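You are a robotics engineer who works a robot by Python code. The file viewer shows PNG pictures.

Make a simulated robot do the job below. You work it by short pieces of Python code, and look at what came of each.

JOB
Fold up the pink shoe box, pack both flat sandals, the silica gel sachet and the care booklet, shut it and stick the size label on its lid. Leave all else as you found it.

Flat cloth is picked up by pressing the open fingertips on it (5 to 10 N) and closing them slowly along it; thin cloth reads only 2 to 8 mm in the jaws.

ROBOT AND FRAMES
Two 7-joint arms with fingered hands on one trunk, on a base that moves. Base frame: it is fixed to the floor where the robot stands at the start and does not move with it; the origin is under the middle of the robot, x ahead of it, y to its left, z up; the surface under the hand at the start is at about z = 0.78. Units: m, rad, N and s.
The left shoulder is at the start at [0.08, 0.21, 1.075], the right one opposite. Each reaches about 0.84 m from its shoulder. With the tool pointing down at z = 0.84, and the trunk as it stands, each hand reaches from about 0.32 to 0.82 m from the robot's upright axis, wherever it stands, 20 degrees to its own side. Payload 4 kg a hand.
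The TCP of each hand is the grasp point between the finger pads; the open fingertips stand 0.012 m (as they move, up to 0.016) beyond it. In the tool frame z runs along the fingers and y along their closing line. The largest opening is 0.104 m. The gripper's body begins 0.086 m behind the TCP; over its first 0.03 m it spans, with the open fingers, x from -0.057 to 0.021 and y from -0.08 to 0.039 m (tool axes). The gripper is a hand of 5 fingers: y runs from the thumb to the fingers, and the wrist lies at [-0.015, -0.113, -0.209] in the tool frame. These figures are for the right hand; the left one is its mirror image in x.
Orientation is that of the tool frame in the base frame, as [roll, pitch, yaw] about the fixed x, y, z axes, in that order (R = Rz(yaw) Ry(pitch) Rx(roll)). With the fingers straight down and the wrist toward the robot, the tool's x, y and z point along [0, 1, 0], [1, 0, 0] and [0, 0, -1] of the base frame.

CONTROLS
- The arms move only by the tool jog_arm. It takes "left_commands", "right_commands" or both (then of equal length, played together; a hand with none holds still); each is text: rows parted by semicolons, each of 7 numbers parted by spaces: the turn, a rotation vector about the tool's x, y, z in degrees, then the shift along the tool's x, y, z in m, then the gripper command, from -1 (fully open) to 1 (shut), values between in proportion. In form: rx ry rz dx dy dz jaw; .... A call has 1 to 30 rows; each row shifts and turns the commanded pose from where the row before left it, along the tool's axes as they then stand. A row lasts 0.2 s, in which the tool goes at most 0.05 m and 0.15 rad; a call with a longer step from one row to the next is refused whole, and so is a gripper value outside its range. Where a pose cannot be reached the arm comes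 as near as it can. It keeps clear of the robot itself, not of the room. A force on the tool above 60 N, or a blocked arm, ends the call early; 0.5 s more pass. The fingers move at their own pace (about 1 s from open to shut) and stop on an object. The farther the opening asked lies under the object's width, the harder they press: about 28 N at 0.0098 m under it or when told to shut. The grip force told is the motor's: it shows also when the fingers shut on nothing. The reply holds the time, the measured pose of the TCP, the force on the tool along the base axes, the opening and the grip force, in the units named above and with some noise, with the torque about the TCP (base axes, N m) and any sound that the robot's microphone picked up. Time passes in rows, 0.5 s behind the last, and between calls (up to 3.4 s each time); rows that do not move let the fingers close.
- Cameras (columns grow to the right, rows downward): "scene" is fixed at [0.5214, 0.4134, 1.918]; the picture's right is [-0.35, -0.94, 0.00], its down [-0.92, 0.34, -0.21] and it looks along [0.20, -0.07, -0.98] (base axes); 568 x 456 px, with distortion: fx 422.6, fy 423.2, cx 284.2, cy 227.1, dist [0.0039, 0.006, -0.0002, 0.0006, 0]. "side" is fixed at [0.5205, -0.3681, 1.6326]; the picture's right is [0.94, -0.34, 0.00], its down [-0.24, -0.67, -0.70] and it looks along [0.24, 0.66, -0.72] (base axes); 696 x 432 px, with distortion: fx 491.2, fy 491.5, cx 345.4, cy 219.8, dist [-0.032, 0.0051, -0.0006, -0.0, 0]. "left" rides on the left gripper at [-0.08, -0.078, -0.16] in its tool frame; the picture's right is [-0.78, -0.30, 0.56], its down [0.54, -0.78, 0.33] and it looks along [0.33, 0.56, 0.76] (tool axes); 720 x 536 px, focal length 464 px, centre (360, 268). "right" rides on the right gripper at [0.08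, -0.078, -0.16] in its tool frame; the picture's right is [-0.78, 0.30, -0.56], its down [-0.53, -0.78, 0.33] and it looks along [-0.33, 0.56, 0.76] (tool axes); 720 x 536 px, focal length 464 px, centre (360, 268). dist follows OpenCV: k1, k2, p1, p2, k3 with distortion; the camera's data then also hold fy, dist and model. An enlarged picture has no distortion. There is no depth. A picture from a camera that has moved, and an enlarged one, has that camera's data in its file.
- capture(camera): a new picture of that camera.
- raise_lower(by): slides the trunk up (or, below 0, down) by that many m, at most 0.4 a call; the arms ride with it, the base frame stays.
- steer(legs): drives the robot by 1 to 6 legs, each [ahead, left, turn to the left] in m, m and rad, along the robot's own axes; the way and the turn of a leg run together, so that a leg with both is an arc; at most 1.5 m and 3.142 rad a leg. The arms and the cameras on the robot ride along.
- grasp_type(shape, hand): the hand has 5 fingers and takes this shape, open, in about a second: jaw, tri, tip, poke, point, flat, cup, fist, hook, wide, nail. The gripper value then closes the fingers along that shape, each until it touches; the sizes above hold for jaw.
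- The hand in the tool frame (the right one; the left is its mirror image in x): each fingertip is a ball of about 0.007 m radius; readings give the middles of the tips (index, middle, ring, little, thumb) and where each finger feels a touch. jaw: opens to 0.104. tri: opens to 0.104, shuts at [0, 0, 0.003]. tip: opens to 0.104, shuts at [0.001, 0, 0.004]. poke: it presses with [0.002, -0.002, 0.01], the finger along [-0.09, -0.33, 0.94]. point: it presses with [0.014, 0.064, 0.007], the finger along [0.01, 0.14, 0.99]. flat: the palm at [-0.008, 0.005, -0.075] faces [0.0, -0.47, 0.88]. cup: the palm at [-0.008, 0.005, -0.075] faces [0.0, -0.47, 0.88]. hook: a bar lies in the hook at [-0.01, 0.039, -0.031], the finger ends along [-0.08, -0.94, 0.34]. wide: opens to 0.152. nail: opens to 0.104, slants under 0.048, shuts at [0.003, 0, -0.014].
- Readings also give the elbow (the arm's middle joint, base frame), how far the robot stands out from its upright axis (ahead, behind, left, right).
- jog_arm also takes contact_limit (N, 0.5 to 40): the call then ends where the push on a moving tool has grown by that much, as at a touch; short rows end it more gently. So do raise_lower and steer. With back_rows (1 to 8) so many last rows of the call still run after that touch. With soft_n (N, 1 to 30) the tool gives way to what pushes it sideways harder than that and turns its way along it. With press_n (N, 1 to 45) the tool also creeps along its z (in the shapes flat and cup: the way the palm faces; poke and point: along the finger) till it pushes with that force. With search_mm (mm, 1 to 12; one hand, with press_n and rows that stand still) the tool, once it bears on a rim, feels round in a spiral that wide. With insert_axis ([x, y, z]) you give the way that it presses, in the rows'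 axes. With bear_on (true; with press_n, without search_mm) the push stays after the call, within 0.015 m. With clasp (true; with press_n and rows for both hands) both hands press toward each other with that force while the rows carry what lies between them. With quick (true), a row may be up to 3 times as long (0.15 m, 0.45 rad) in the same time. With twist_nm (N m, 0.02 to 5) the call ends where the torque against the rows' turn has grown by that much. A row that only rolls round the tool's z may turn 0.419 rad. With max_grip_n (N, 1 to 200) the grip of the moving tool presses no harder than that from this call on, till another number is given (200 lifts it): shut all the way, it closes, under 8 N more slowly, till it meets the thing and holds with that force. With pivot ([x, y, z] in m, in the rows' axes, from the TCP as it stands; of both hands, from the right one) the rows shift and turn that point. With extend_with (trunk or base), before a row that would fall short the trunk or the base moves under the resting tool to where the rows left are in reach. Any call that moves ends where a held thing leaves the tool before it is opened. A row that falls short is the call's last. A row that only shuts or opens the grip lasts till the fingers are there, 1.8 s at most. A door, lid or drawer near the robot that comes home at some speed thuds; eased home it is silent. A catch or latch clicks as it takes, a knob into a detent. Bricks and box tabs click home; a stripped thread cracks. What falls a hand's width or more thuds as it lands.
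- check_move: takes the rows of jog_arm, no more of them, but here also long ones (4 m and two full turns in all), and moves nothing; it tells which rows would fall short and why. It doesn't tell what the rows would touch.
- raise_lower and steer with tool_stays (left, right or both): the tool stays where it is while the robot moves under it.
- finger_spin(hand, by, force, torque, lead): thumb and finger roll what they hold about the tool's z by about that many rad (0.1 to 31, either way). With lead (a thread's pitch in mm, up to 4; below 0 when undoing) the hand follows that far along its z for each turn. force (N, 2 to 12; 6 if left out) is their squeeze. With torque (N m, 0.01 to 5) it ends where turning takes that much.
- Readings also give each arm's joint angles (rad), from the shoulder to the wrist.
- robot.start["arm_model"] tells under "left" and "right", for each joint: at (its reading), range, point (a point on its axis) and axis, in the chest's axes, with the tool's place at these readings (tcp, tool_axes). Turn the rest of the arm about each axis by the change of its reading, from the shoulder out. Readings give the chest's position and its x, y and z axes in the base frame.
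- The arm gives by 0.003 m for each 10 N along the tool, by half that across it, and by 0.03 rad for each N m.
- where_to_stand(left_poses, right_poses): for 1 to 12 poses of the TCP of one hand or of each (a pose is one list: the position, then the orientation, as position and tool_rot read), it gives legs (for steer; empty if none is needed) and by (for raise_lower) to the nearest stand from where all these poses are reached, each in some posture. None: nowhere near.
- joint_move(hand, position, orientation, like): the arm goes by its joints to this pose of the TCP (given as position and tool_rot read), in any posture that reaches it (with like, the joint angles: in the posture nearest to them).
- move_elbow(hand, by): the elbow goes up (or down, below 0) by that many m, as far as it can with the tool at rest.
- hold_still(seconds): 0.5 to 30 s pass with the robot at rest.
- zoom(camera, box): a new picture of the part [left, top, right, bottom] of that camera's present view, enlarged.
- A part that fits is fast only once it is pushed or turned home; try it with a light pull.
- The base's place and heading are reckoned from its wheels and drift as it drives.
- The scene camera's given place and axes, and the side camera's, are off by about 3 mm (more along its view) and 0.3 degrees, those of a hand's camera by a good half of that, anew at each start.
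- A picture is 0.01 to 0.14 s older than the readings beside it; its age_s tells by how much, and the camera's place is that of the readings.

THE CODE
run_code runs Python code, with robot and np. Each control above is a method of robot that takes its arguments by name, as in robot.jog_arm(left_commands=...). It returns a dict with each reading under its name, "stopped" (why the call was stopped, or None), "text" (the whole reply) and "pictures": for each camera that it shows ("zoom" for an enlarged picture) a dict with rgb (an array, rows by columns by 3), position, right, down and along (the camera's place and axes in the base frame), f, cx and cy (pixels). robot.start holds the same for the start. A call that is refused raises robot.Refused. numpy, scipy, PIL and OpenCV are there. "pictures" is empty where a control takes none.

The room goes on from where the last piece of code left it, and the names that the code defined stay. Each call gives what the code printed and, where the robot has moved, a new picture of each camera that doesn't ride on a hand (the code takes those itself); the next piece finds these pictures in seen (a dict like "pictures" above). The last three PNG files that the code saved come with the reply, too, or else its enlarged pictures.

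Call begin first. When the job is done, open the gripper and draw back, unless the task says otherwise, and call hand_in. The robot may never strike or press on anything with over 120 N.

Request:
begin()

```text
The code runs in /workdir/runs/start0.
clock: 0.0
left_position: [0.3092, 0.6297, 0.9826]
left_tool_rot: [-3.139, 0.003, 1.57]
left_wrist_force: [0.0, 0.0, -0.6]
left_moment: [0.02, 0.0, -0.02]
left_finger_gap: 0.1036
left_grasp_force: 0.0
left_shape: jaw
left_fingertips: [[-0.0058, 0.0582, 0.0029], [0.0104, 0.0581, 0.0045], [0.028, 0.0589, -0.0002], [0.0431, 0.0568, -0.0188], [0.0002, -0.0591, 0.002]]
left_joint angles: [1.658, 1.302, -0.585, 1.255, 1.306, -1.829, -0.609]
left_elbow: [0.0438, 0.4922, 0.9786]
right_position: [0.5184, -0.0359, 1.0412]
right_tool_rot: [-3.141, 0.0, 1.572]
right_wrist_force: [-0.1, 0.2, -0.3]
right_moment: [-0.01, -0.03, 0.02]
right_finger_gap: 0.1036
right_grasp_force: 0.0
right_shape: jaw
right_fingertips: [[0.0064, 0.0585, 0.0028], [-0.0113, 0.059, 0.0042], [-0.028, 0.0591, 0.0001], [-0.043, 0.0568, -0.0191], [0.0004, -0.0585, 0.0022]]
right_joint angles: [-0.771, 1.316, 0.414, 1.553, -0.803, -2.012, -0.127]
right_elbow: [0.2789, -0.0048, 0.9784]
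trunk travel left (down, up): [-0.45, 0.39]
robot x, y, heading: [-0.0015, 0.0014, 0.001]
stands out: [0.595, 0.27, 0.694, 0.299]
chest position: [0.0015, 0.003, 1.0745]
chest axes: [[1.0, 0.0, -0.0019], [0.0, 1.0, -0.0022], [0.0019, 0.0022, 1.0]]
at 0 s; pictures: scene, side
```

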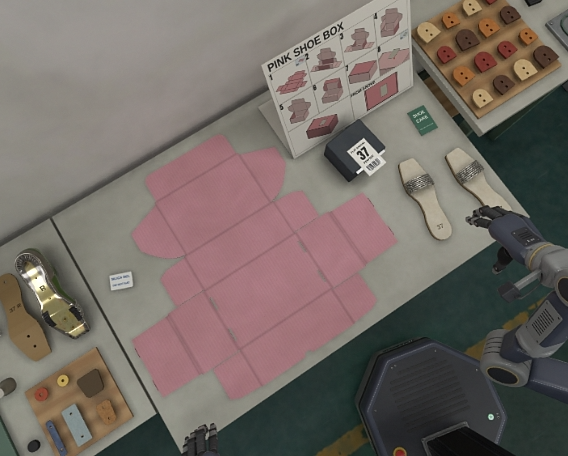

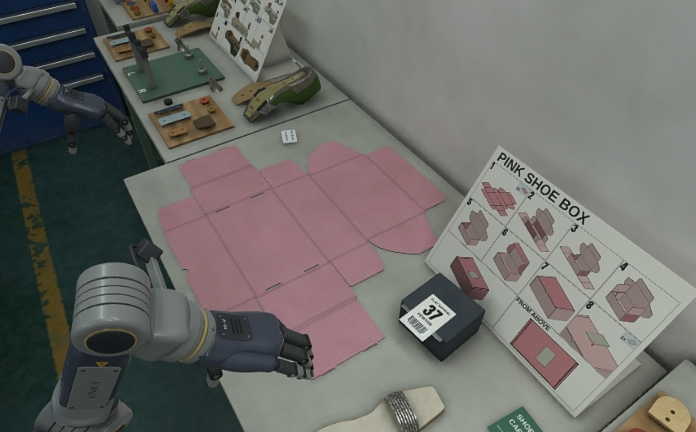

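```python
import time
from PIL import Image
def save(p,name,scale=1):
    im=Image.fromarray(p['rgb'])
    if scale!=1: im=im.resize((int(im.width*scale),int(im.height*scale)),Image.LANCZOS)
    im.save(name)
r=robot.zoom(camera='side',box=[420,135,696,425]); p=r['pictures']['zoom']; print(p['rgb'].shape); save(p,'a.png')
r=robot.zoom(camera='scene',box=[255,0,425,165]); p=r['pictures']['zoom']; print(p['rgb'].shape); save(p,'b.png')
r=robot.zoom(camera='scene',box=[110,120,410,420]); p=r['pictures']['zoom']; print(p['rgb'].shape); save(p,'c.png')
print(robot.start.keys())
print(robot.start['arm_model'])
print({k:v for k,v in p.items() if k!='rgb'})
```

```text
(434, 696, 3)
(453, 568, 3)
(453, 568, 3)
dict_keys(['stopped', 'text', 'clock', 'left_position', 'left_tool_rot', 'left_wrist_force', 'left_moment', 'left_finger_gap', 'left_grasp_force', 'left_shape', 'left_fingertips', 'left_joint angles', 'left_elbow', 'right_position', 'right_tool_rot', 'right_wrist_force', 'right_moment', 'right_finger_gap', 'right_grasp_force', 'right_shape', 'right_fingertips', 'right_joint angles', 'right_elbow', 'trunk travel left (down, up)', 'robot x, y, heading', 'stands out', 'chest position', 'chest axes', 'pictures', 'arm_model'])
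{'left': {'at': [1.65736, 1.30236, -0.58538, 1.25559, 1.30516, -1.82858, -0.60929], 'range': [[-1.8675, 1.8675], [-1.15192, 2.16421], [-2.56563, 2.56563], [0.03491, 2.56563], [-2.86234, 2.86234], [-2.00713, 2.00713], [-3.00197, 3.00197]], 'point': [[0.0778, 0.2075, 0.0707], [0.0779, 0.2077, 0.0007], [0.0705, 0.2942, -0.023], [0.0425, 0.4907, -0.0944], [0.0933, 0.527, -0.0187], [0.1908, 0.6394, 0.1208], [0.2331, 0.6396, 0.065]], 'axis': [[-0.0019, -0.0022, 1.0], [0.9963, 0.0864, 0.0021], [0.0828, -0.9612, 0.2633], [0.8441, -0.0728, -0.5313], [-0.478, -0.551, -0.684], [0.456, -0.8213, 0.3429], [-0.6041, -0.0026, 0.7969]], 'slides': [False, False, False, False, False, False, False], 'tcp': [0.3048, 0.6251, -0.0881], 'tool_axes': [[0.0001, 1.0, 0.0033], [1.0, -0.0001, 0.0028], [0.0028, 0.0033, -1.0]]}, 'right': {'at': [-0.77056, 1.31511, 0.41294, 1.55387, -0.80303, -2.01324, -0.12758], 'range': [[-1.8675, 1.8675], [-1.15192, 2.16421], [-2.56563, 2.56563], [0.03491, 2.56563], [-2.86234, 2.86234], [-2.00713, 2.00713], [-3.00197, 3.00197]], 'point': [[0.0778, -0.2125, 0.0698], [0.0779, -0.2123, -0.0002], [0.1405, -0.1516, -0.0227], [0.2774, -0.0074, -0.093], [0.3075, -0.0322, -0.003], [0.4005, -0.0561, 0.177], [0.4427, -0.0559, 0.1212]], 'axis': [[0.0019, 0.0022, -1.0], [0.6966, -0.7175, -0.0002], [0.6947, 0.6745, -0.2501], [0.5659, -0.727, -0.3888], [0.4558, -0.1171, 0.8823], [-0.1013, -0.9917, -0.0793], [0.604, 0.002, -0.797]], 'slides': [False, False, False, False, False, False, False], 'tcp': [0.5145, -0.0405, -0.0318], 'tool_axes': [[-0.0001, 1.0, 0.0025], [1.0, 0.0001, 0.0028], [0.0028, 0.0025, -1.0]]}}
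{'position': array([0.5214, 0.4134, 1.918 ]), 'right': array([-0.3485, -0.9373,  0.    ]), 'down': array([-0.9167,  0.3408, -0.2085]), 'along': array([ 0.1954, -0.0727, -0.978 ]), 'f': 639.6, 'cx': 320.7, 'cy': 161.8, 'age_s': 0.034}
at 0 s; pictures: a.png, b.png, c.png
```

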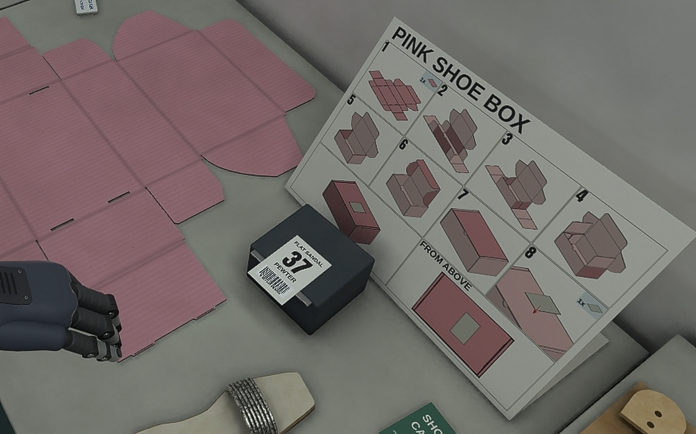

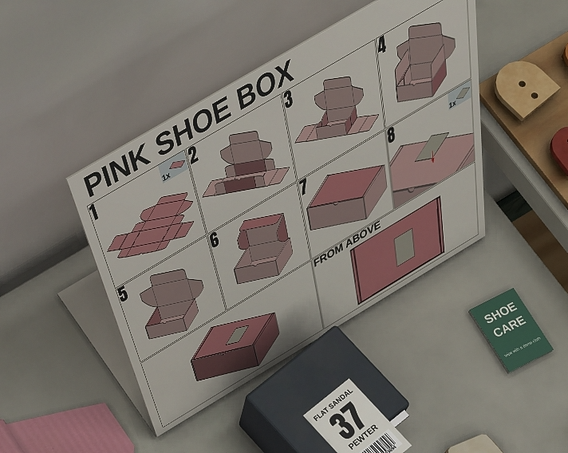

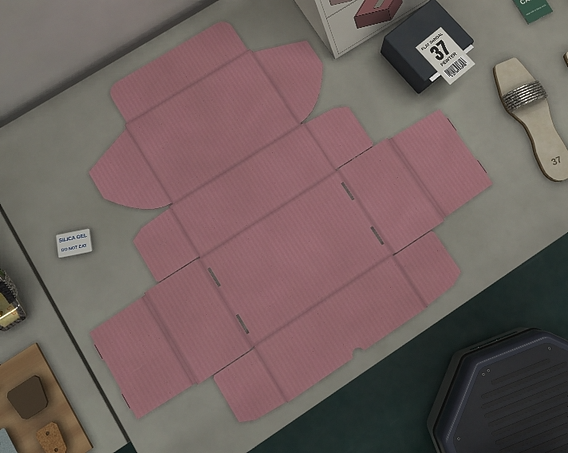

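```python
def Z(cam,box,name,scale=1.5):
    p=robot.zoom(camera=cam,box=box)['pictures']['zoom']; save(p,name,scale); return p
Z('scene',[272,35,367,111],'a.png',2)
Z('scene',[330,0,425,76],'b.png',2)
Z('scene',[320,45,415,121],'c.png',2)
```

```text
at 0 s; pictures: a.png, b.png, c.png
```

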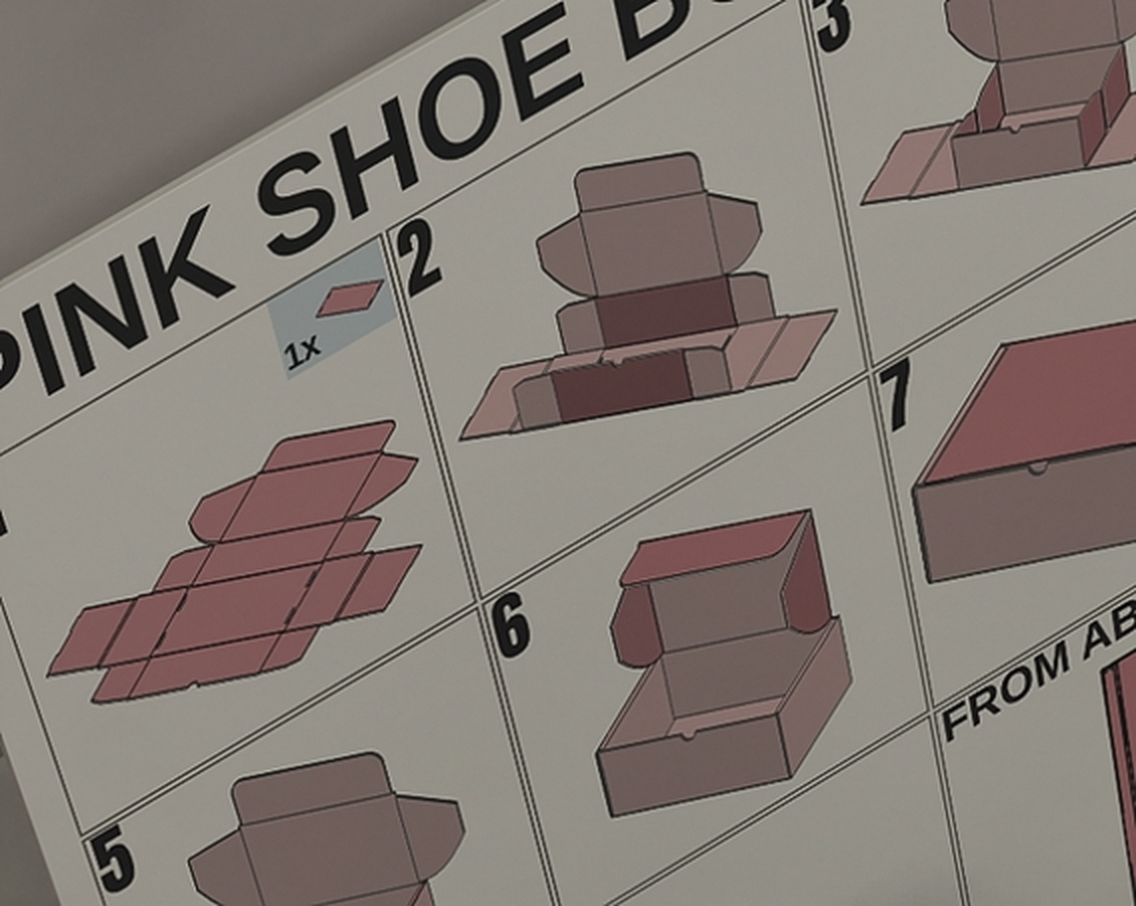

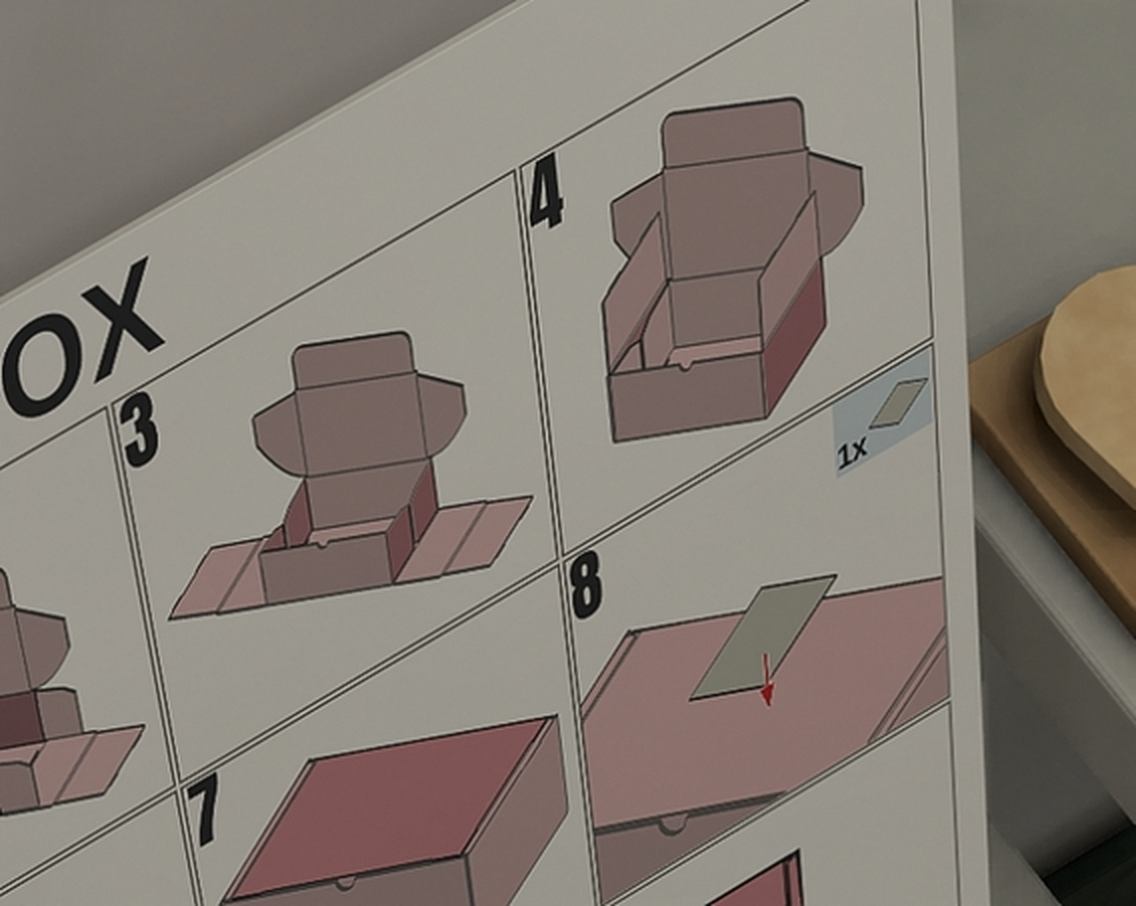

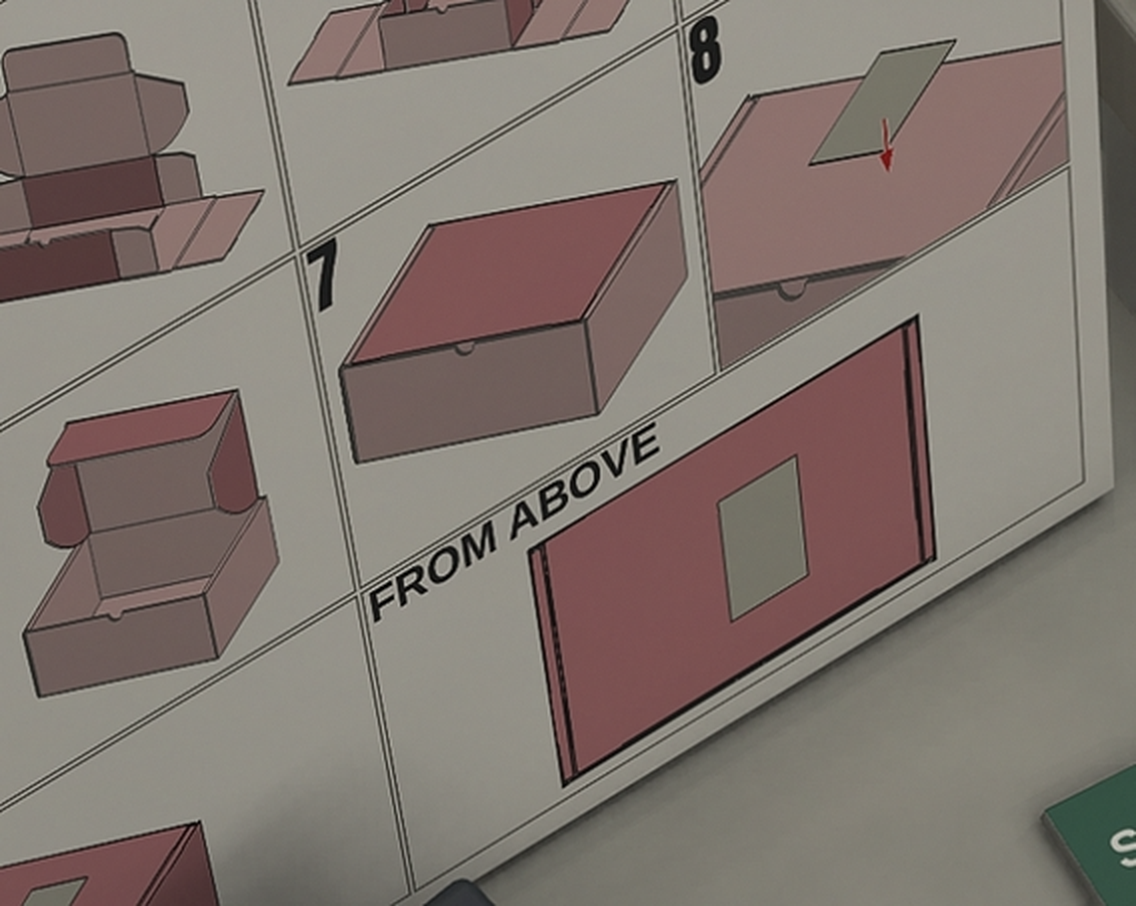

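```python
Z('side',[455,175,571,247],'a.png',2)
Z('side',[550,235,666,325],'b.png',2)
Z('side',[455,215,590,320],'c.png',2)
```

```text
at 0 s; pictures: a.png, b.png, c.png
```

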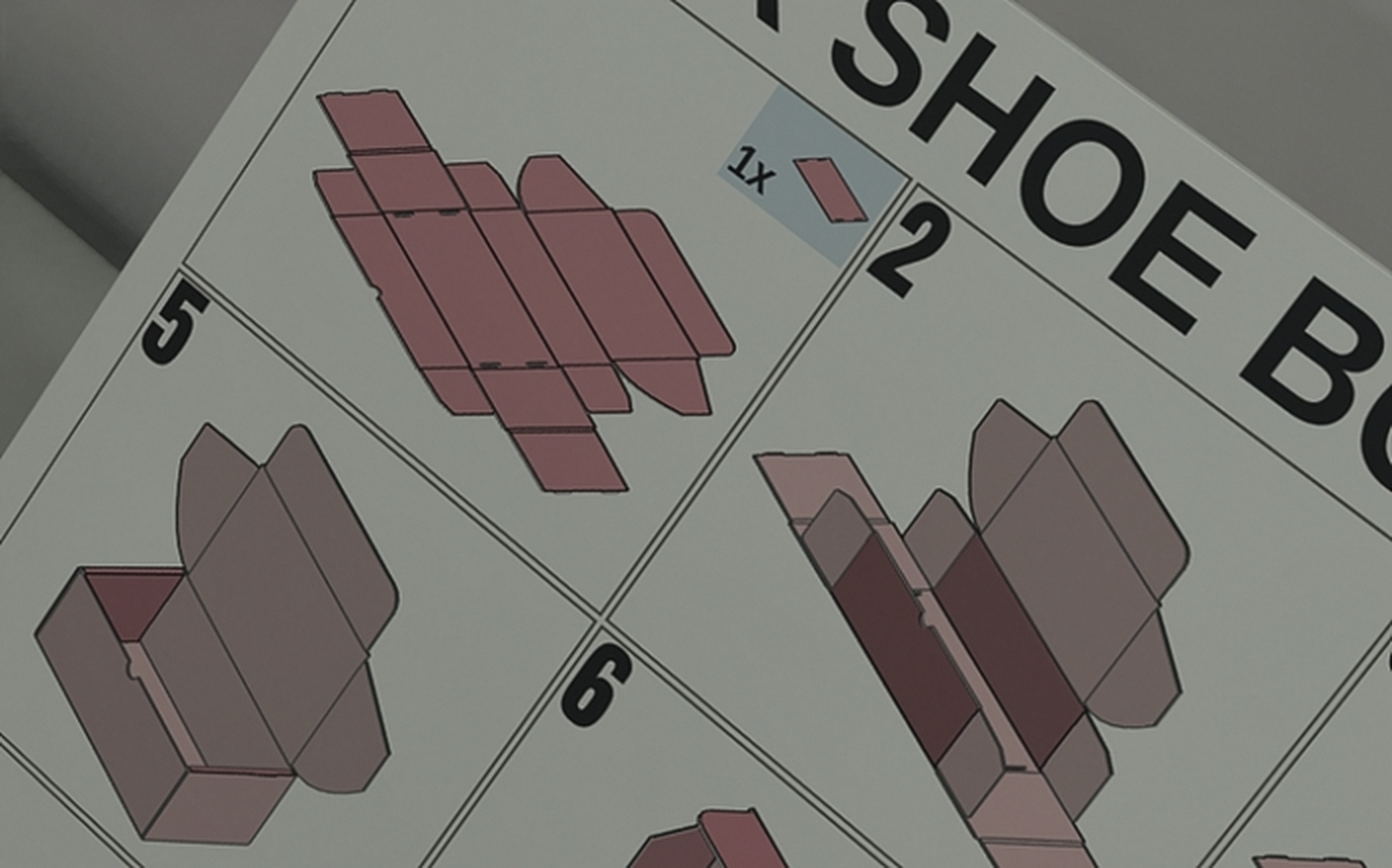

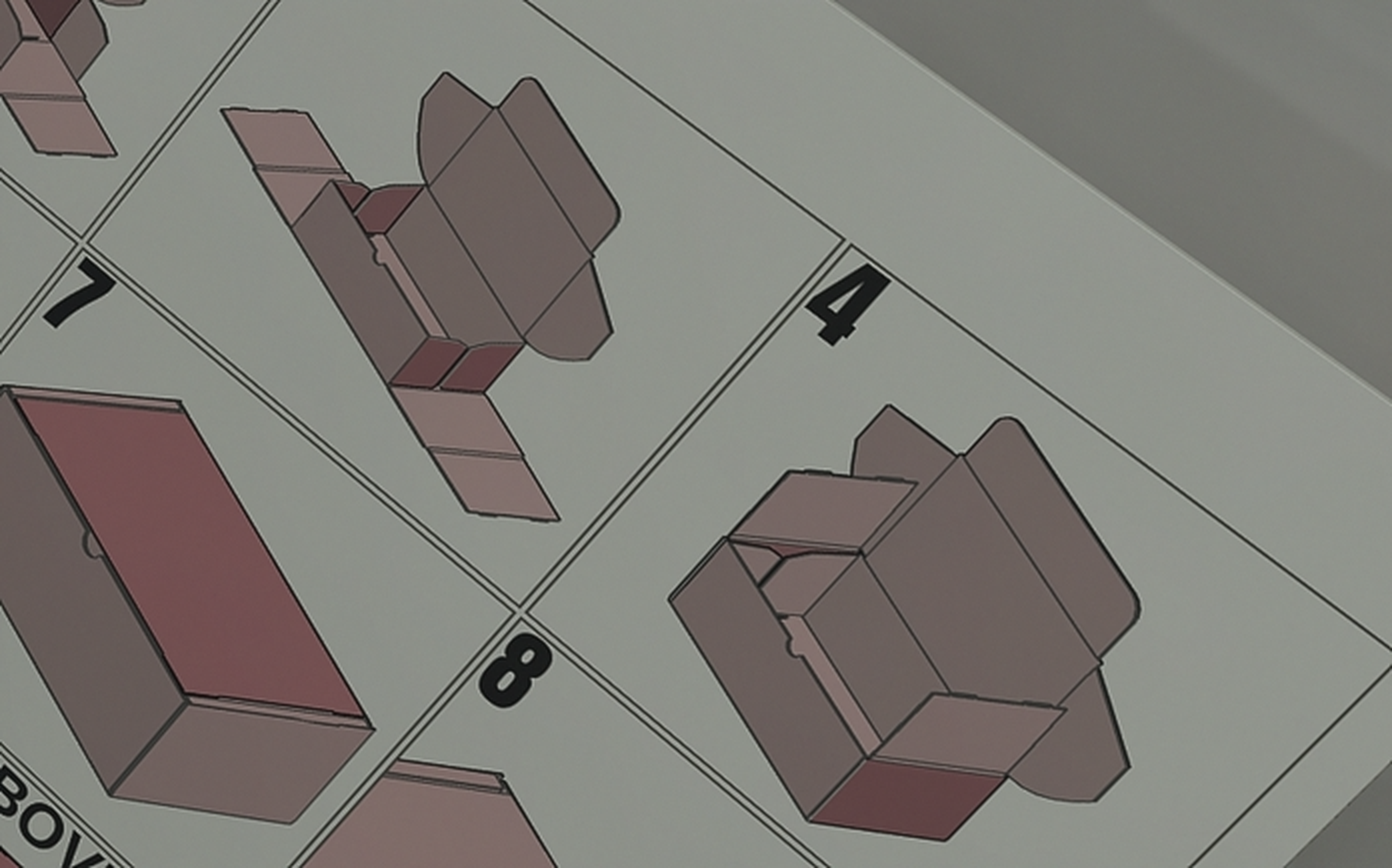

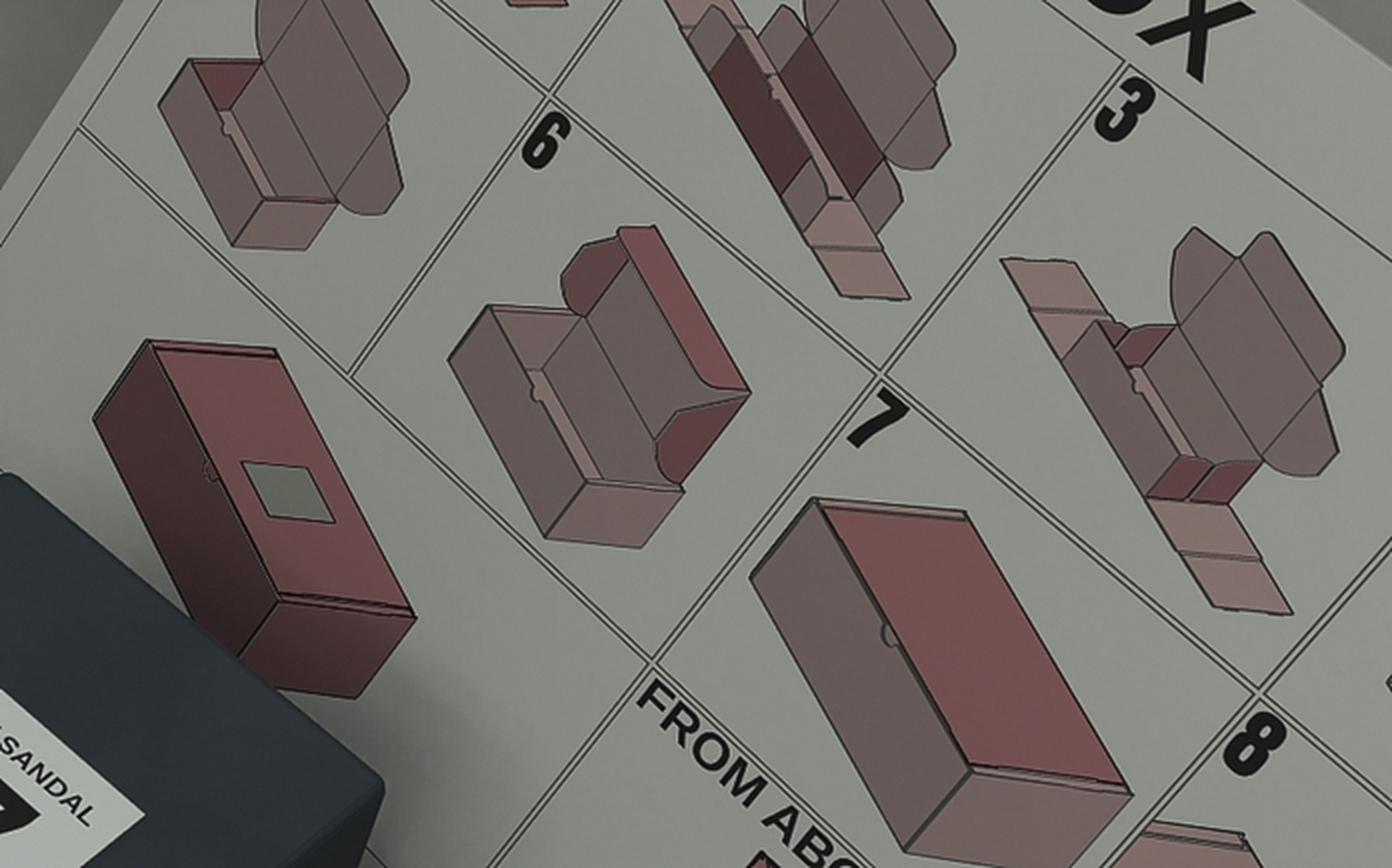

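```python
import cv2
from scipy.spatial.transform import Rotation as Rot
np.set_printoptions(precision=4,suppress=True,linewidth=160)
def proj(p,P):
    P=np.asarray(P,float); d=P-np.array(p['position'])
    x=d@np.array(p['right']); y=d@np.array(p['down']); z=d@np.array(p['along'])
    x=x/z; y=y/z
    if 'dist' in p and p['dist'] is not None:
        k1,k2,p1,p2,k3=p['dist']; r2=x*x+y*y; rad=1+k1*r2+k2*r2*r2+k3*r2**3
        x,y=x*rad+2*p1*x*y+p2*(r2+2*x*x), y*rad+p1*(r2+2*y*y)+2*p2*x*y
    return np.stack([p['f']*x+p['cx'],p.get('fy',p['f'])*y+p['cy']],-1)
def ray(p,u,v):
    x=(u-p['cx'])/p['f']; y=(v-p['cy'])/p.get('fy',p['f'])
    if 'dist' in p and p['dist'] is not None:
        x,y=cv2.undistortPoints(np.array([[[x,y]]],float),np.eye(3),np.array(p['dist'],float))[0,0]
    d=x*np.array(p['right'])+y*np.array(p['down'])+np.array(p['along'])
    return np.array(p['position']),d/np.linalg.norm(d)
def onz(p,u,v,z):
    o,d=ray(p,u,v); return o+d*(z-o[2])/d[2]
def tri(*obs):
    A=np.zeros((3,3));b=np.zeros(3);L=[]
    for p,u,v in obs:
        o,d=ray(p,u,v); M=np.eye(3)-np.outer(d,d); A+=M;b+=M@o;L.append((o,M))
    X=np.linalg.solve(A,b); return X,[float(np.linalg.norm(M@(X-o))) for o,M in L]
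def ortho(ps,x0,x1,y0,y1,z,res=0.001,grid=0.05):
    # image: up=+x, left=+y
    H=int((x1-x0)/res);W=int((y1-y0)/res)
    X,Y=np.meshgrid(x1-(np.arange(H))*res,y1-(np.arange(W))*res,indexing='ij')
    P=np.stack([X,Y,np.full_like(X,z)],-1)
    out=np.zeros((H,W,3),np.uint8)
    for p in ps:
        uv=proj(p,P).astype(np.float32); h,w=p['rgb'].shape[:2]
        m=(uv[...,0]>1)&(uv[...,0]<w-2)&(uv[...,1]>1)&(uv[...,1]<h-2)
        im=cv2.remap(p['rgb'],uv[...,0],uv[...,1],cv2.INTER_CUBIC); out[m]=im[m]
    if grid:
        ov=out.copy()
        for x in np.arange(np.ceil(x0/grid),x1/grid)*grid:
            r=int(round((x1-x)/res)); cv2.line(ov,(0,r),(W,r),(0,255,255),1); cv2.putText(out,'%.2f'%x,(2,r-2),0,0.4,(255,255,0),1);cv2.putText(ov,'%.2f'%x,(2,r-2),0,0.4,(255,255,0),1)
        for y in np.arange(np.ceil(y0/grid),y1/grid)*grid:
            c=int(round((y1-y)/res)); cv2.line(ov,(c,0),(c,H),(0,255,255),1); cv2.putText(out,'%.2f'%y,(c+2,12),0,0.4,(255,255,0),1);cv2.putText(ov,'%.2f'%y,(c+2,12),0,0.4,(255,255,0),1)
        out=cv2.addWeighted(out,0.8,ov,0.2,0)
    return out
S0=robot.start['pictures']
tiles=[]
for u in range(80,560,120):
    for v in range(80,456,96):
        tiles.append(robot.zoom(camera='scene',box=[u,v,min(u+142,568),min(v+114,456)])['pictures']['zoom'])
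o=ortho([S0['scene']]+tiles,0.2,1.25,-0.35,1.05,0.78)
Image.fromarray(o).save('a.png')
o=ortho([S0['side']],0.2,1.25,-0.35,1.05,0.78)
Image.fromarray(o).save('b.png')
print({k:v for k,v in S0['scene'].items() if k!='rgb'})
```

```text
{'position': array([0.5214, 0.4134, 1.918 ]), 'right': array([-0.3485, -0.9373,  0.    ]), 'down': array([-0.9167,  0.3408, -0.2085]), 'along': array([ 0.1954, -0.0727, -0.978 ]), 'f': 422.6, 'cx': 284.2, 'cy': 227.1, 'fy': 423.2, 'dist': array([ 0.0039,  0.006 , -0.0002,  0.0006,  0.    ]), 'model': 'radial', 'age_s': 0.034}
at 0 s; pictures: a.png, b.png
```

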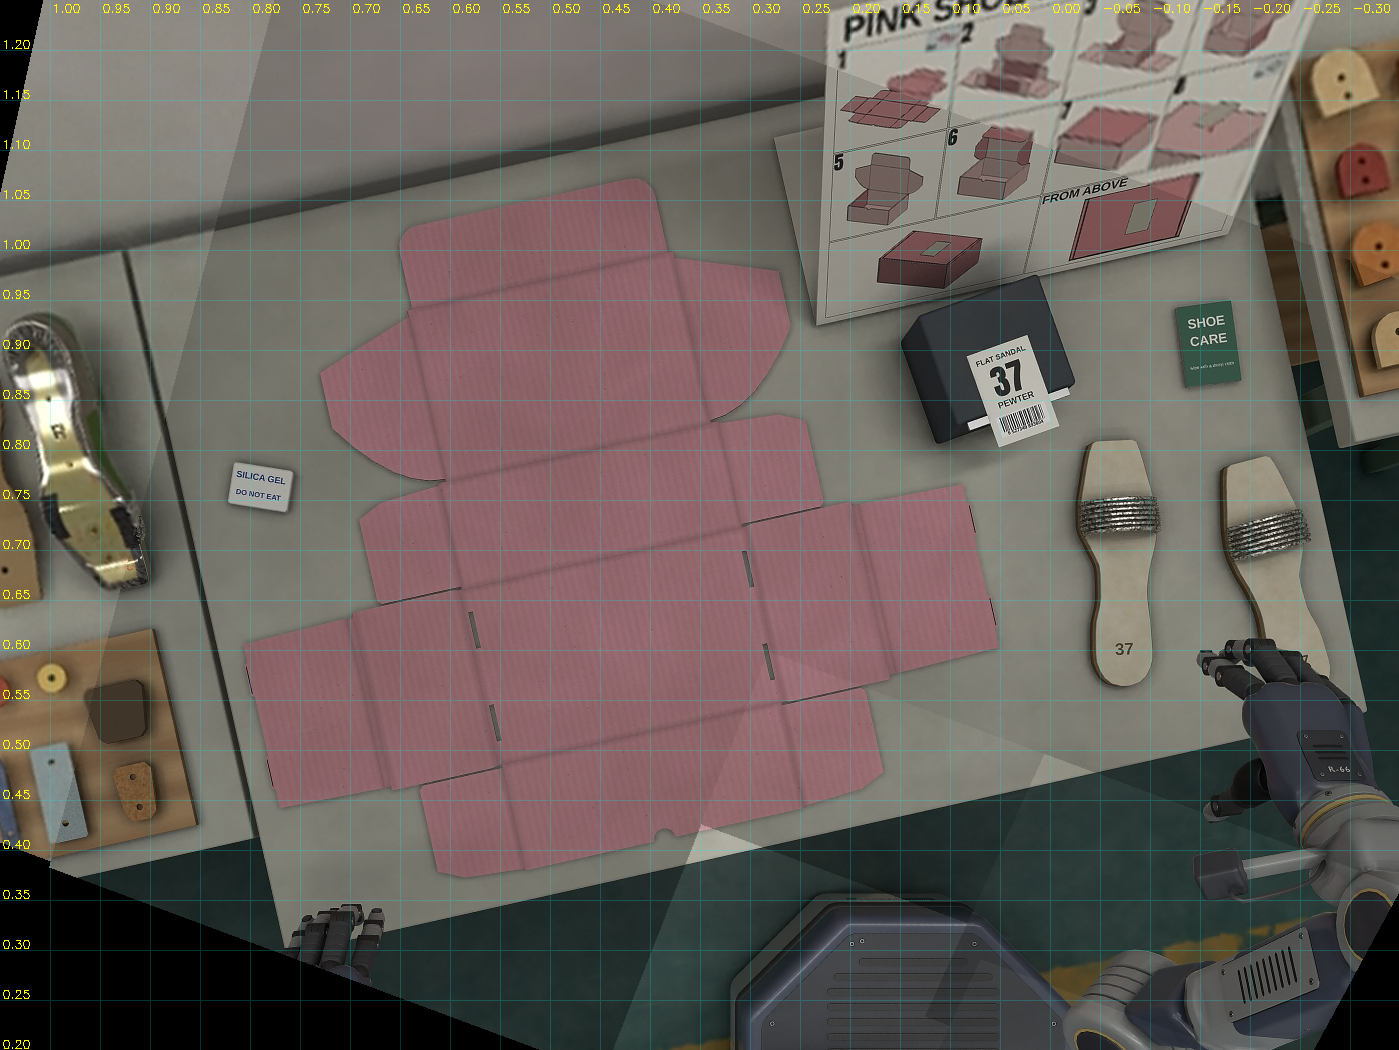

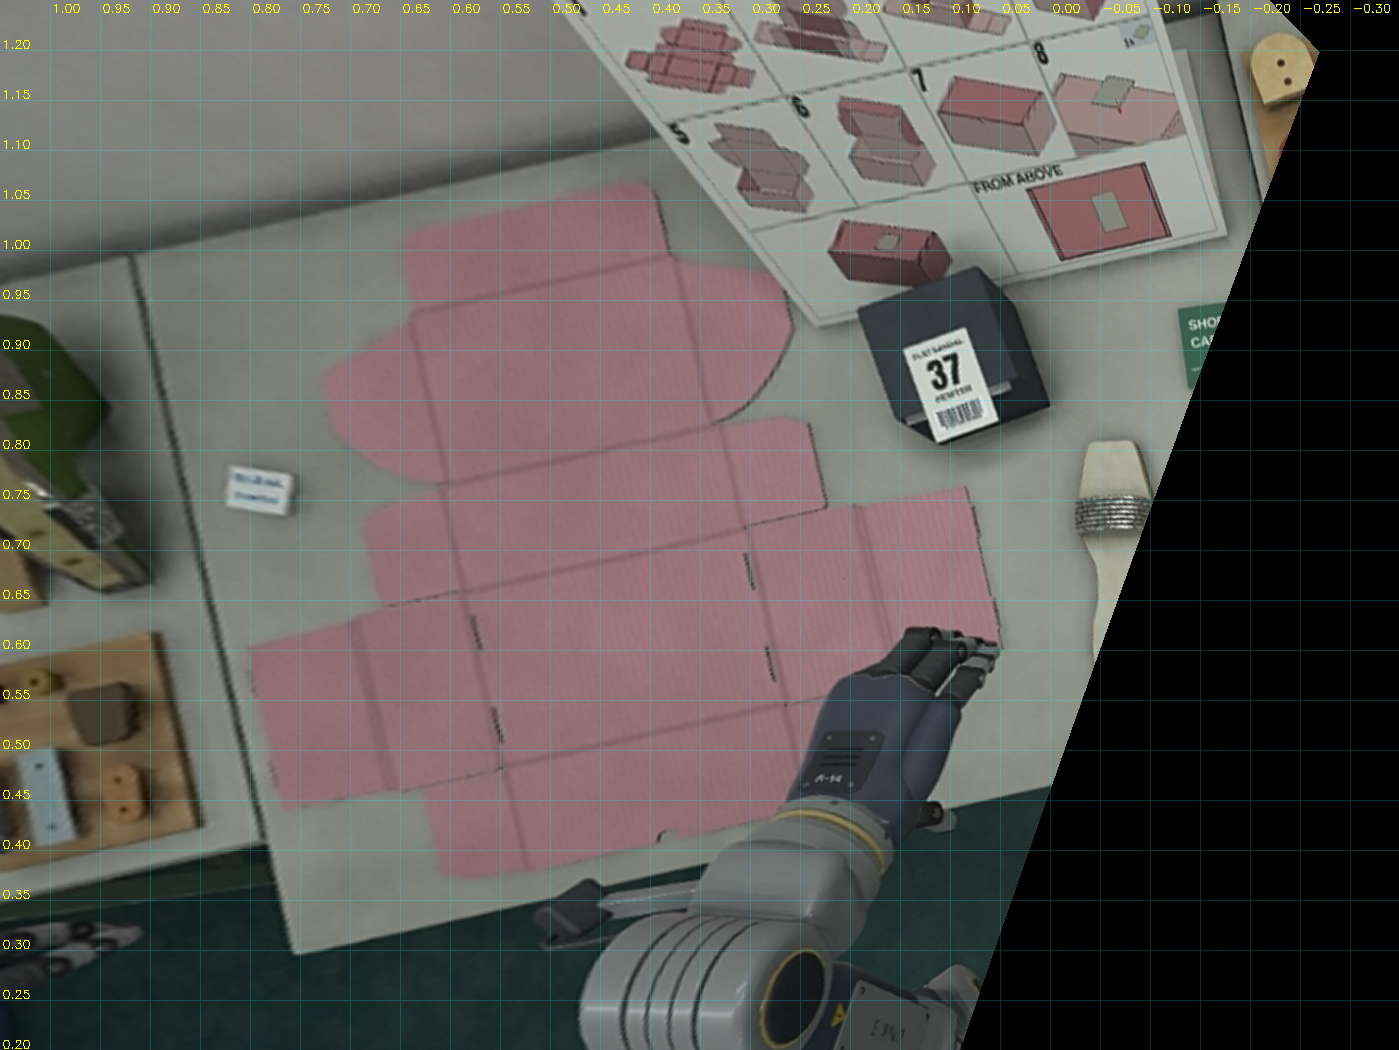

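```python
TH=np.radians(12.5); O=np.array([0.6035,0.429,0.78])
RT=np.array([[np.cos(TH),-np.sin(TH),0],[np.sin(TH),np.cos(TH),0],[0,0,1]])
def T2B(p): return np.asarray(p,float)@RT.T+O
def B2T(p): return (np.asarray(p,float)-O)@RT
def orthoT(ps,x0,x1,y0,y1,z=0,res=0.001,grid=0.05):
    H=int((x1-x0)/res);W=int((y1-y0)/res)
    X,Y=np.meshgrid(x1-(np.arange(H))*res,y1-(np.arange(W))*res,indexing='ij')
    P=T2B(np.stack([X,Y,np.full_like(X,z)],-1))
    out=np.zeros((H,W,3),np.uint8)
    for p in ps:
        uv=proj(p,P).astype(np.float32); h,w=p['rgb'].shape[:2]
        m=(uv[...,0]>1)&(uv[...,0]<w-2)&(uv[...,1]>1)&(uv[...,1]<h-2)
        im=cv2.remap(p['rgb'],uv[...,0],uv[...,1],cv2.INTER_CUBIC); out[m]=im[m]
    if grid:
        for x in np.arange(np.ceil(x0/grid),x1/grid):
            x=x*grid; r=int(round((x1-x)/res)); cv2.line(out,(0,r),(8,r),(0,255,255),1); cv2.putText(out,'%.2f'%x,(10,r+4),0,0.4,(255,255,0),1)
            for y in np.arange(np.ceil(y0/grid),y1/grid)*grid:
                c=int(round((y1-y)/res)); cv2.drawMarker(out,(c,r),(0,255,255),0,5,1)
        for y in np.arange(np.ceil(y0/grid),y1/grid)*grid:
            c=int(round((y1-y)/res)); cv2.line(out,(c,0),(c,8),(0,255,255),1); cv2.putText(out,'%.2f'%y,(c-14,20),0,0.4,(255,255,0),1)
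    return out
tiles=[]
for u in range(110,410,75):
    for v in range(120,420,60):
        tiles.append(robot.zoom(camera='scene',box=[u,v,u+95,v+76])['pictures']['zoom'])
o=orthoT([S0['scene']]+tiles,-0.25,0.5,-0.42,0.42,0.002,res=0.0006)
Image.fromarray(o).save('a.png')
save(robot.capture(camera='left')['pictures']['left'],'b.png')
save(robot.capture(camera='right')['pictures']['right'],'c.png')
```

```text
at 0 s; pictures: a.png, b.png, c.png
```

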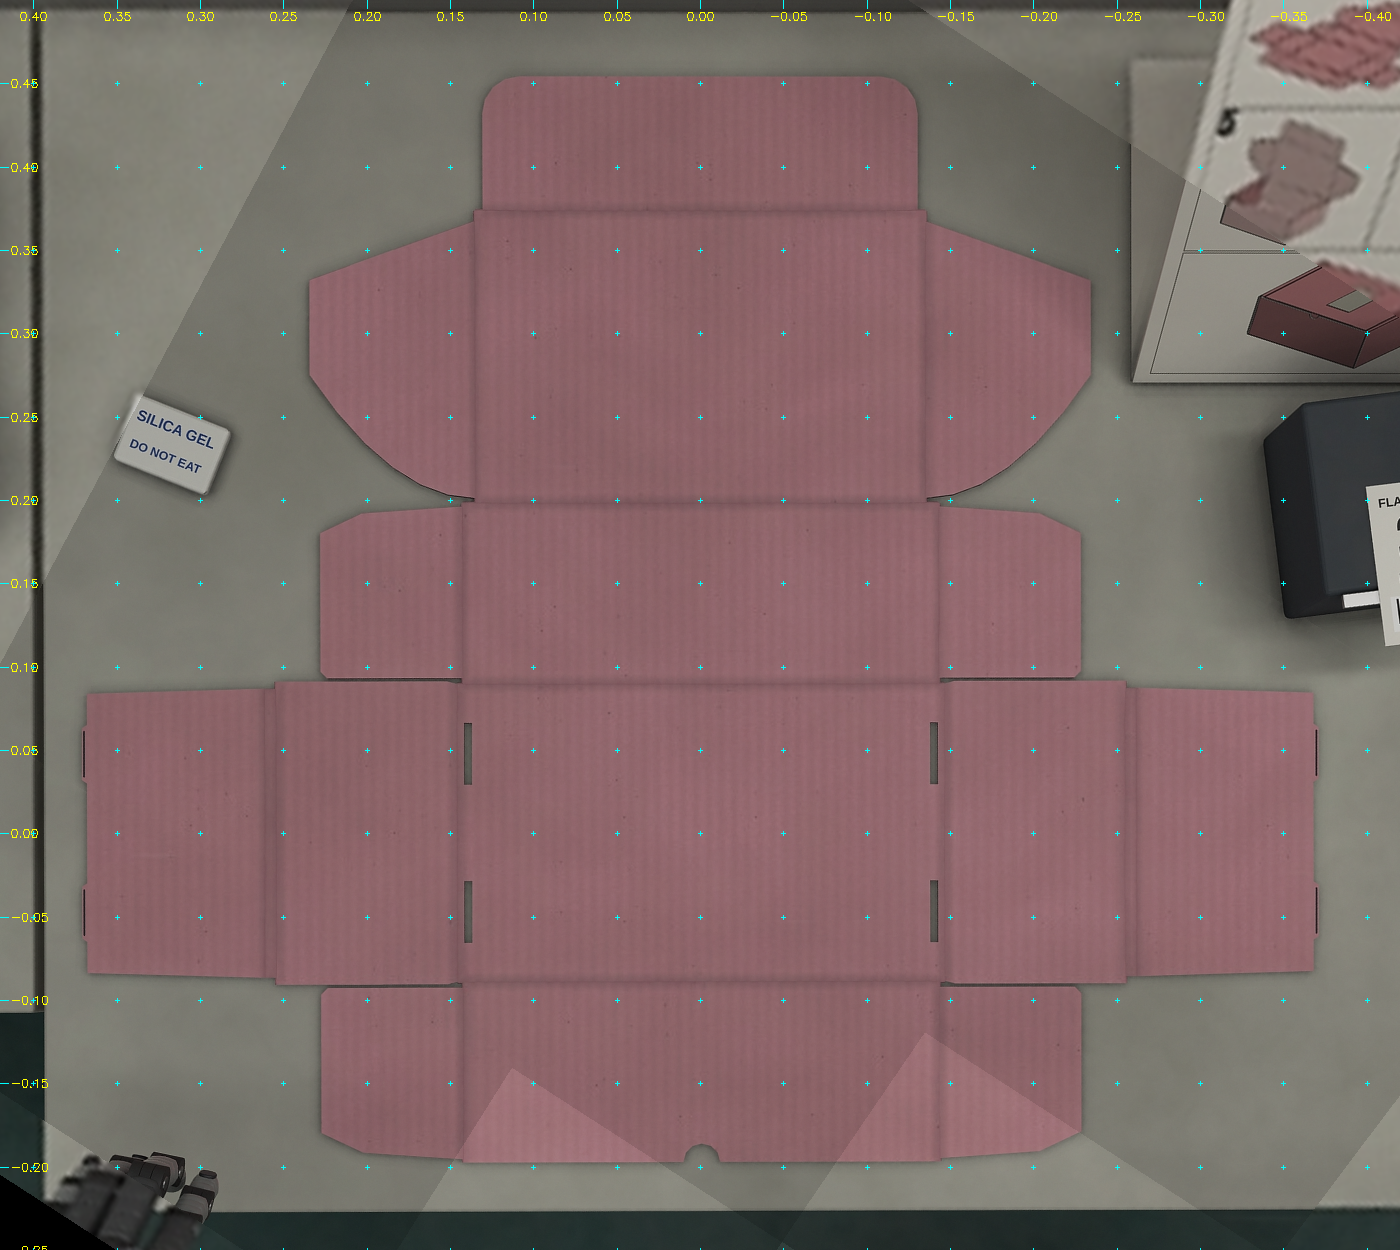

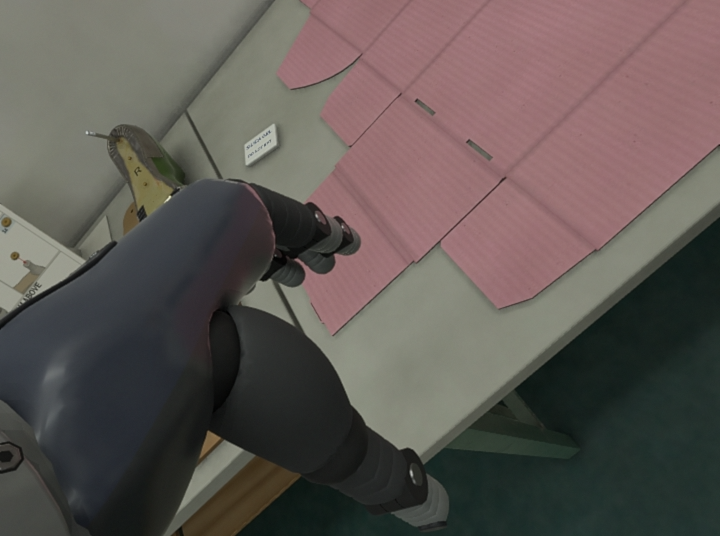

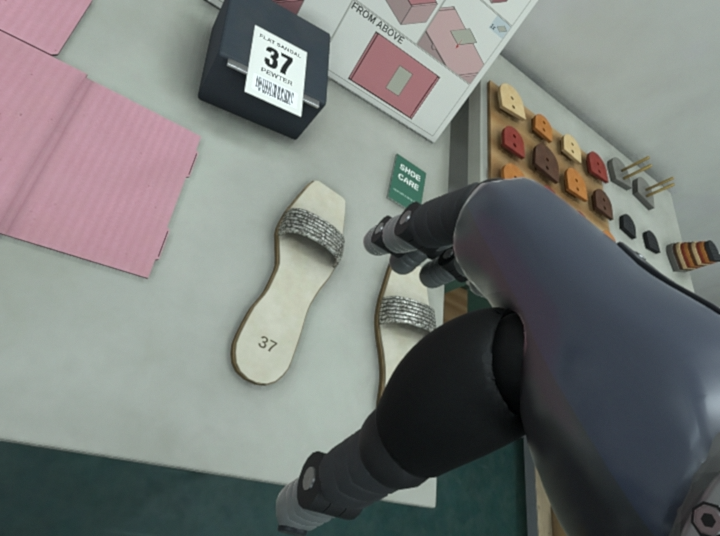

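```python
ST=dict(robot.start)
JAW={'left':-1.0,'right':-1.0}
CMD={}
def upd(r):
    global ST
    for k,v in r.items():
        if k not in('pictures',): ST[k]=v
    return r
def poseB(h): return np.array(ST[h+'_position'],float),Rot.from_euler('xyz',ST[h+'_tool_rot']).as_matrix()
# DR: correction from the robot's reckoned frame to the fixed cameras' frame
DR={'R':np.eye(3),'t':np.zeros(3)}
def R2T(p): return B2T(np.asarray(p,float)@DR['R'].T+DR['t'])
def T2R(p): return (T2B(p)-DR['t'])@DR['R']
def pose(h):
    p,R=poseB(h); return R2T(p),RT.T@DR['R']@R
def force(h): return RT.T@DR['R']@np.array(ST[h+'_wrist_force'],float)
def tips(h):
    p,R=pose(h); return p+np.array(ST[h+'_fingertips'])@R.T
def sync(h=None):
    for k in ([h] if h else ['left','right']): CMD[k]=pose(k)
sync()
def mkR(z,y):
    z=np.array(z,float);z/=np.linalg.norm(z);y=np.array(y,float);y-=z*(y@z);y/=np.linalg.norm(y)
    return np.stack([np.cross(y,z),y,z],1)
def rx(a): return Rot.from_euler('x',a,degrees=True).as_matrix()
def ry(a): return Rot.from_euler('y',a,degrees=True).as_matrix()
def rz(a): return Rot.from_euler('z',a,degrees=True).as_matrix()
DOWN=mkR([0,0,-1],[1,0,0])
def interp(a,b,n):
    rv=Rot.from_matrix(a[1].T@b[1]).as_rotvec()
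    return [(a[0]+(b[0]-a[0])*(i+1)/n,a[1]@Rot.from_rotvec(rv*(i+1)/n).as_matrix()) for i in range(n)]
def nsteps(a,b,v,w): return max(1,int(np.ceil(np.linalg.norm(b[0]-a[0])/v-1e-9)),int(np.ceil(Rot.from_matrix(a[1].T@b[1]).magnitude()/w-1e-9)))
def torows(a,seq,jaw):
    rows=[]
    for i,b in enumerate(seq):
        rv=np.degrees(Rot.from_matrix(a[1].T@b[1]).as_rotvec()); d=a[1].T@(b[0]-a[0])
        j=jaw[i] if hasattr(jaw,'__len__') else jaw
        rows.append('%.4f %.4f %.4f %.6f %.6f %.6f %.4f'%(*rv,*d,j)); a=b
    return '; '.join(rows)
def show(h=None):
    for k in ([h] if h else ['left','right']):
        p,R=pose(k); e=p-CMD[k][0]; er=np.degrees(Rot.from_matrix(CMD[k][1].T@R).magnitude())
        print(k,'p',p,'err',np.round(e*1000,1),'%.1fdeg'%er,'F',np.round(force(k),1),'gap',ST[k+'_finger_gap'],'gf',ST[k+'_grasp_force'],'q',np.round(ST[k+'_joint angles'],2))
print(robot.start['text'])
r=upd(robot.raise_lower(by=0.15)); print(r['text']); sync()
a=CMD['right']; b=(a[0]+np.array([-0.06,-0.05,-0.08]),a[1]@rx(-15)@rz(10))
seq=interp(a,b,6)
r=upd(robot.jog_arm(right_commands=torows(a,seq,-1))); CMD['right']=b; show(); print(r['text'])
```

```text
clock: 0.0
left_position: [0.3092, 0.6297, 0.9826]
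left_tool_rot: [-3.139, 0.003, 1.57]
left_wrist_force: [0.0, 0.0, -0.6]
left_moment: [0.02, 0.0, -0.02]
left_finger_gap: 0.1036
left_grasp_force: 0.0
left_shape: jaw
left_fingertips: [[-0.0058, 0.0582, 0.0029], [0.0104, 0.0581, 0.0045], [0.028, 0.0589, -0.0002], [0.0431, 0.0568, -0.0188], [0.0002, -0.0591, 0.002]]
left_joint angles: [1.658, 1.302, -0.585, 1.255, 1.306, -1.829, -0.609]
left_elbow: [0.0438, 0.4922, 0.9786]
right_position: [0.5184, -0.0359, 1.0412]
right_tool_rot: [-3.141, 0.0, 1.572]
right_wrist_force: [-0.1, 0.2, -0.3]
right_moment: [-0.01, -0.03, 0.02]
right_finger_gap: 0.1036
right_grasp_force: 0.0
right_shape: jaw
right_fingertips: [[0.0064, 0.0585, 0.0028], [-0.0113, 0.059, 0.0042], [-0.028, 0.0591, 0.0001], [-0.043, 0.0568, -0.0191], [0.0004, -0.0585, 0.0022]]
right_joint angles: [-0.771, 1.316, 0.414, 1.553, -0.803, -2.012, -0.127]
right_elbow: [0.2789, -0.0048, 0.9784]
trunk travel left (down, up): [-0.45, 0.39]
robot x, y, heading: [-0.0015, 0.0014, 0.001]
stands out: [0.595, 0.27, 0.694, 0.299]
chest position: [0.0015, 0.003, 1.0745]
chest axes: [[1.0, 0.0, -0.0019], [0.0, 1.0, -0.0022], [0.0019, 0.0022, 1.0]]
clock: 2.4
left_position: [0.3092, 0.6296, 1.1324]
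left_tool_rot: [-3.139, 0.003, 1.57]
left_wrist_force: [0.7, -0.4, -1.0]
left_moment: [0.06, 0.05, 0.01]
left_finger_gap: 0.1036
left_grasp_force: 0.0
left_shape: jaw
left_fingertips: [[-0.0058, 0.0582, 0.0029], [0.0104, 0.0581, 0.0045], [0.028, 0.0589, -0.0002], [0.0431, 0.0568, -0.0188], [0.0002, -0.0591, 0.002]]
left_joint angles: [1.656, 1.306, -0.585, 1.255, 1.306, -1.831, -0.607]
left_elbow: [0.0461, 0.4923, 1.1297]
right_position: [0.5194, -0.0358, 1.191]
right_tool_rot: [-3.141, 0.002, 1.572]
right_wrist_force: [0.0, 0.5, -1.3]
right_moment: [-0.01, -0.01, -0.01]
right_finger_gap: 0.1036
right_grasp_force: 0.0
right_shape: jaw
right_fingertips: [[0.0064, 0.0585, 0.0028], [-0.0113, 0.059, 0.0042], [-0.028, 0.0591, 0.0001], [-0.043, 0.0568, -0.0191], [0.0004, -0.0585, 0.0022]]
right_joint angles: [-0.768, 1.316, 0.41, 1.553, -0.801, -2.018, -0.127]
right_elbow: [0.2808, -0.007, 1.1305]
trunk travel left (down, up): [-0.6, 0.24]
robot x, y, heading: [-0.0015, 0.0014, 0.001]
stands out: [0.595, 0.27, 0.694, 0.298]
chest position: [0.0033, 0.0024, 1.2232]
chest axes: [[1.0, 0.0, -0.0021], [0.0, 1.0, -0.0023], [0.0021, 0.0023, 1.0]]
left p [-0.2444  0.2597  0.3529] err [-0.5  0.1  0.5] 0.0deg F [ 0.3 -0.2  0.1] gap 0.1036 gf 0.2 q [ 1.66  1.3  -0.58  1.25  1.3  -1.83 -0.61]
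right p [-0.2438 -0.4856  0.3313] err [-1.1 -0.1  0.3] 0.4deg F [-0.4  0.4 -0.8] gap 0.1036 gf 0.0 q [-1.09  0.91  0.7   2.12 -0.89 -1.68 -0.15]
clock: 4.1
left_position: [0.3087, 0.6296, 1.1329]
left_tool_rot: [-3.139, 0.003, 1.57]
left_wrist_force: [0.3, -0.1, 0.1]
left_moment: [0.0, 0.02, 0.03]
left_finger_gap: 0.1036
left_grasp_force: 0.2
left_shape: jaw
left_fingertips: [[-0.0058, 0.0582, 0.0029], [0.0104, 0.0581, 0.0045], [0.028, 0.0589, -0.0002], [0.0431, 0.0568, -0.0188], [0.0002, -0.0591, 0.002]]
left_joint angles: [1.655, 1.304, -0.585, 1.251, 1.304, -1.829, -0.609]
left_elbow: [0.0459, 0.4934, 1.1303]
right_position: [0.4706, -0.0979, 1.1113]
right_tool_rot: [2.878, -0.039, 1.404]
right_wrist_force: [-0.5, 0.3, -0.8]
right_moment: [0.0, 0.01, 0.0]
right_finger_gap: 0.1036
right_grasp_force: 0.0
right_shape: jaw
right_fingertips: [[0.0064, 0.0585, 0.0028], [-0.0113, 0.059, 0.0042], [-0.028, 0.0591, 0.0001], [-0.043, 0.0568, -0.0191], [0.0004, -0.0585, 0.0022]]
right_joint angles: [-1.093, 0.913, 0.705, 2.122, -0.892, -1.679, -0.15]
right_elbow: [0.1755, -0.0038, 1.0304]
right joints allow a turn about the tool's z of: [2.269, -1.571]
trunk travel left (down, up): [-0.6, 0.24]
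robot x, y, heading: [-0.0015, 0.0014, 0.001]
stands out: [0.539, 0.27, 0.694, 0.298]
chest position: [0.0014, 0.0021, 1.2253]
chest axes: [[1.0, 0.0, -0.0013], [0.0, 1.0, -0.0019], [0.0013, 0.0019, 1.0]]
at 4 s; pictures: scene, side
```

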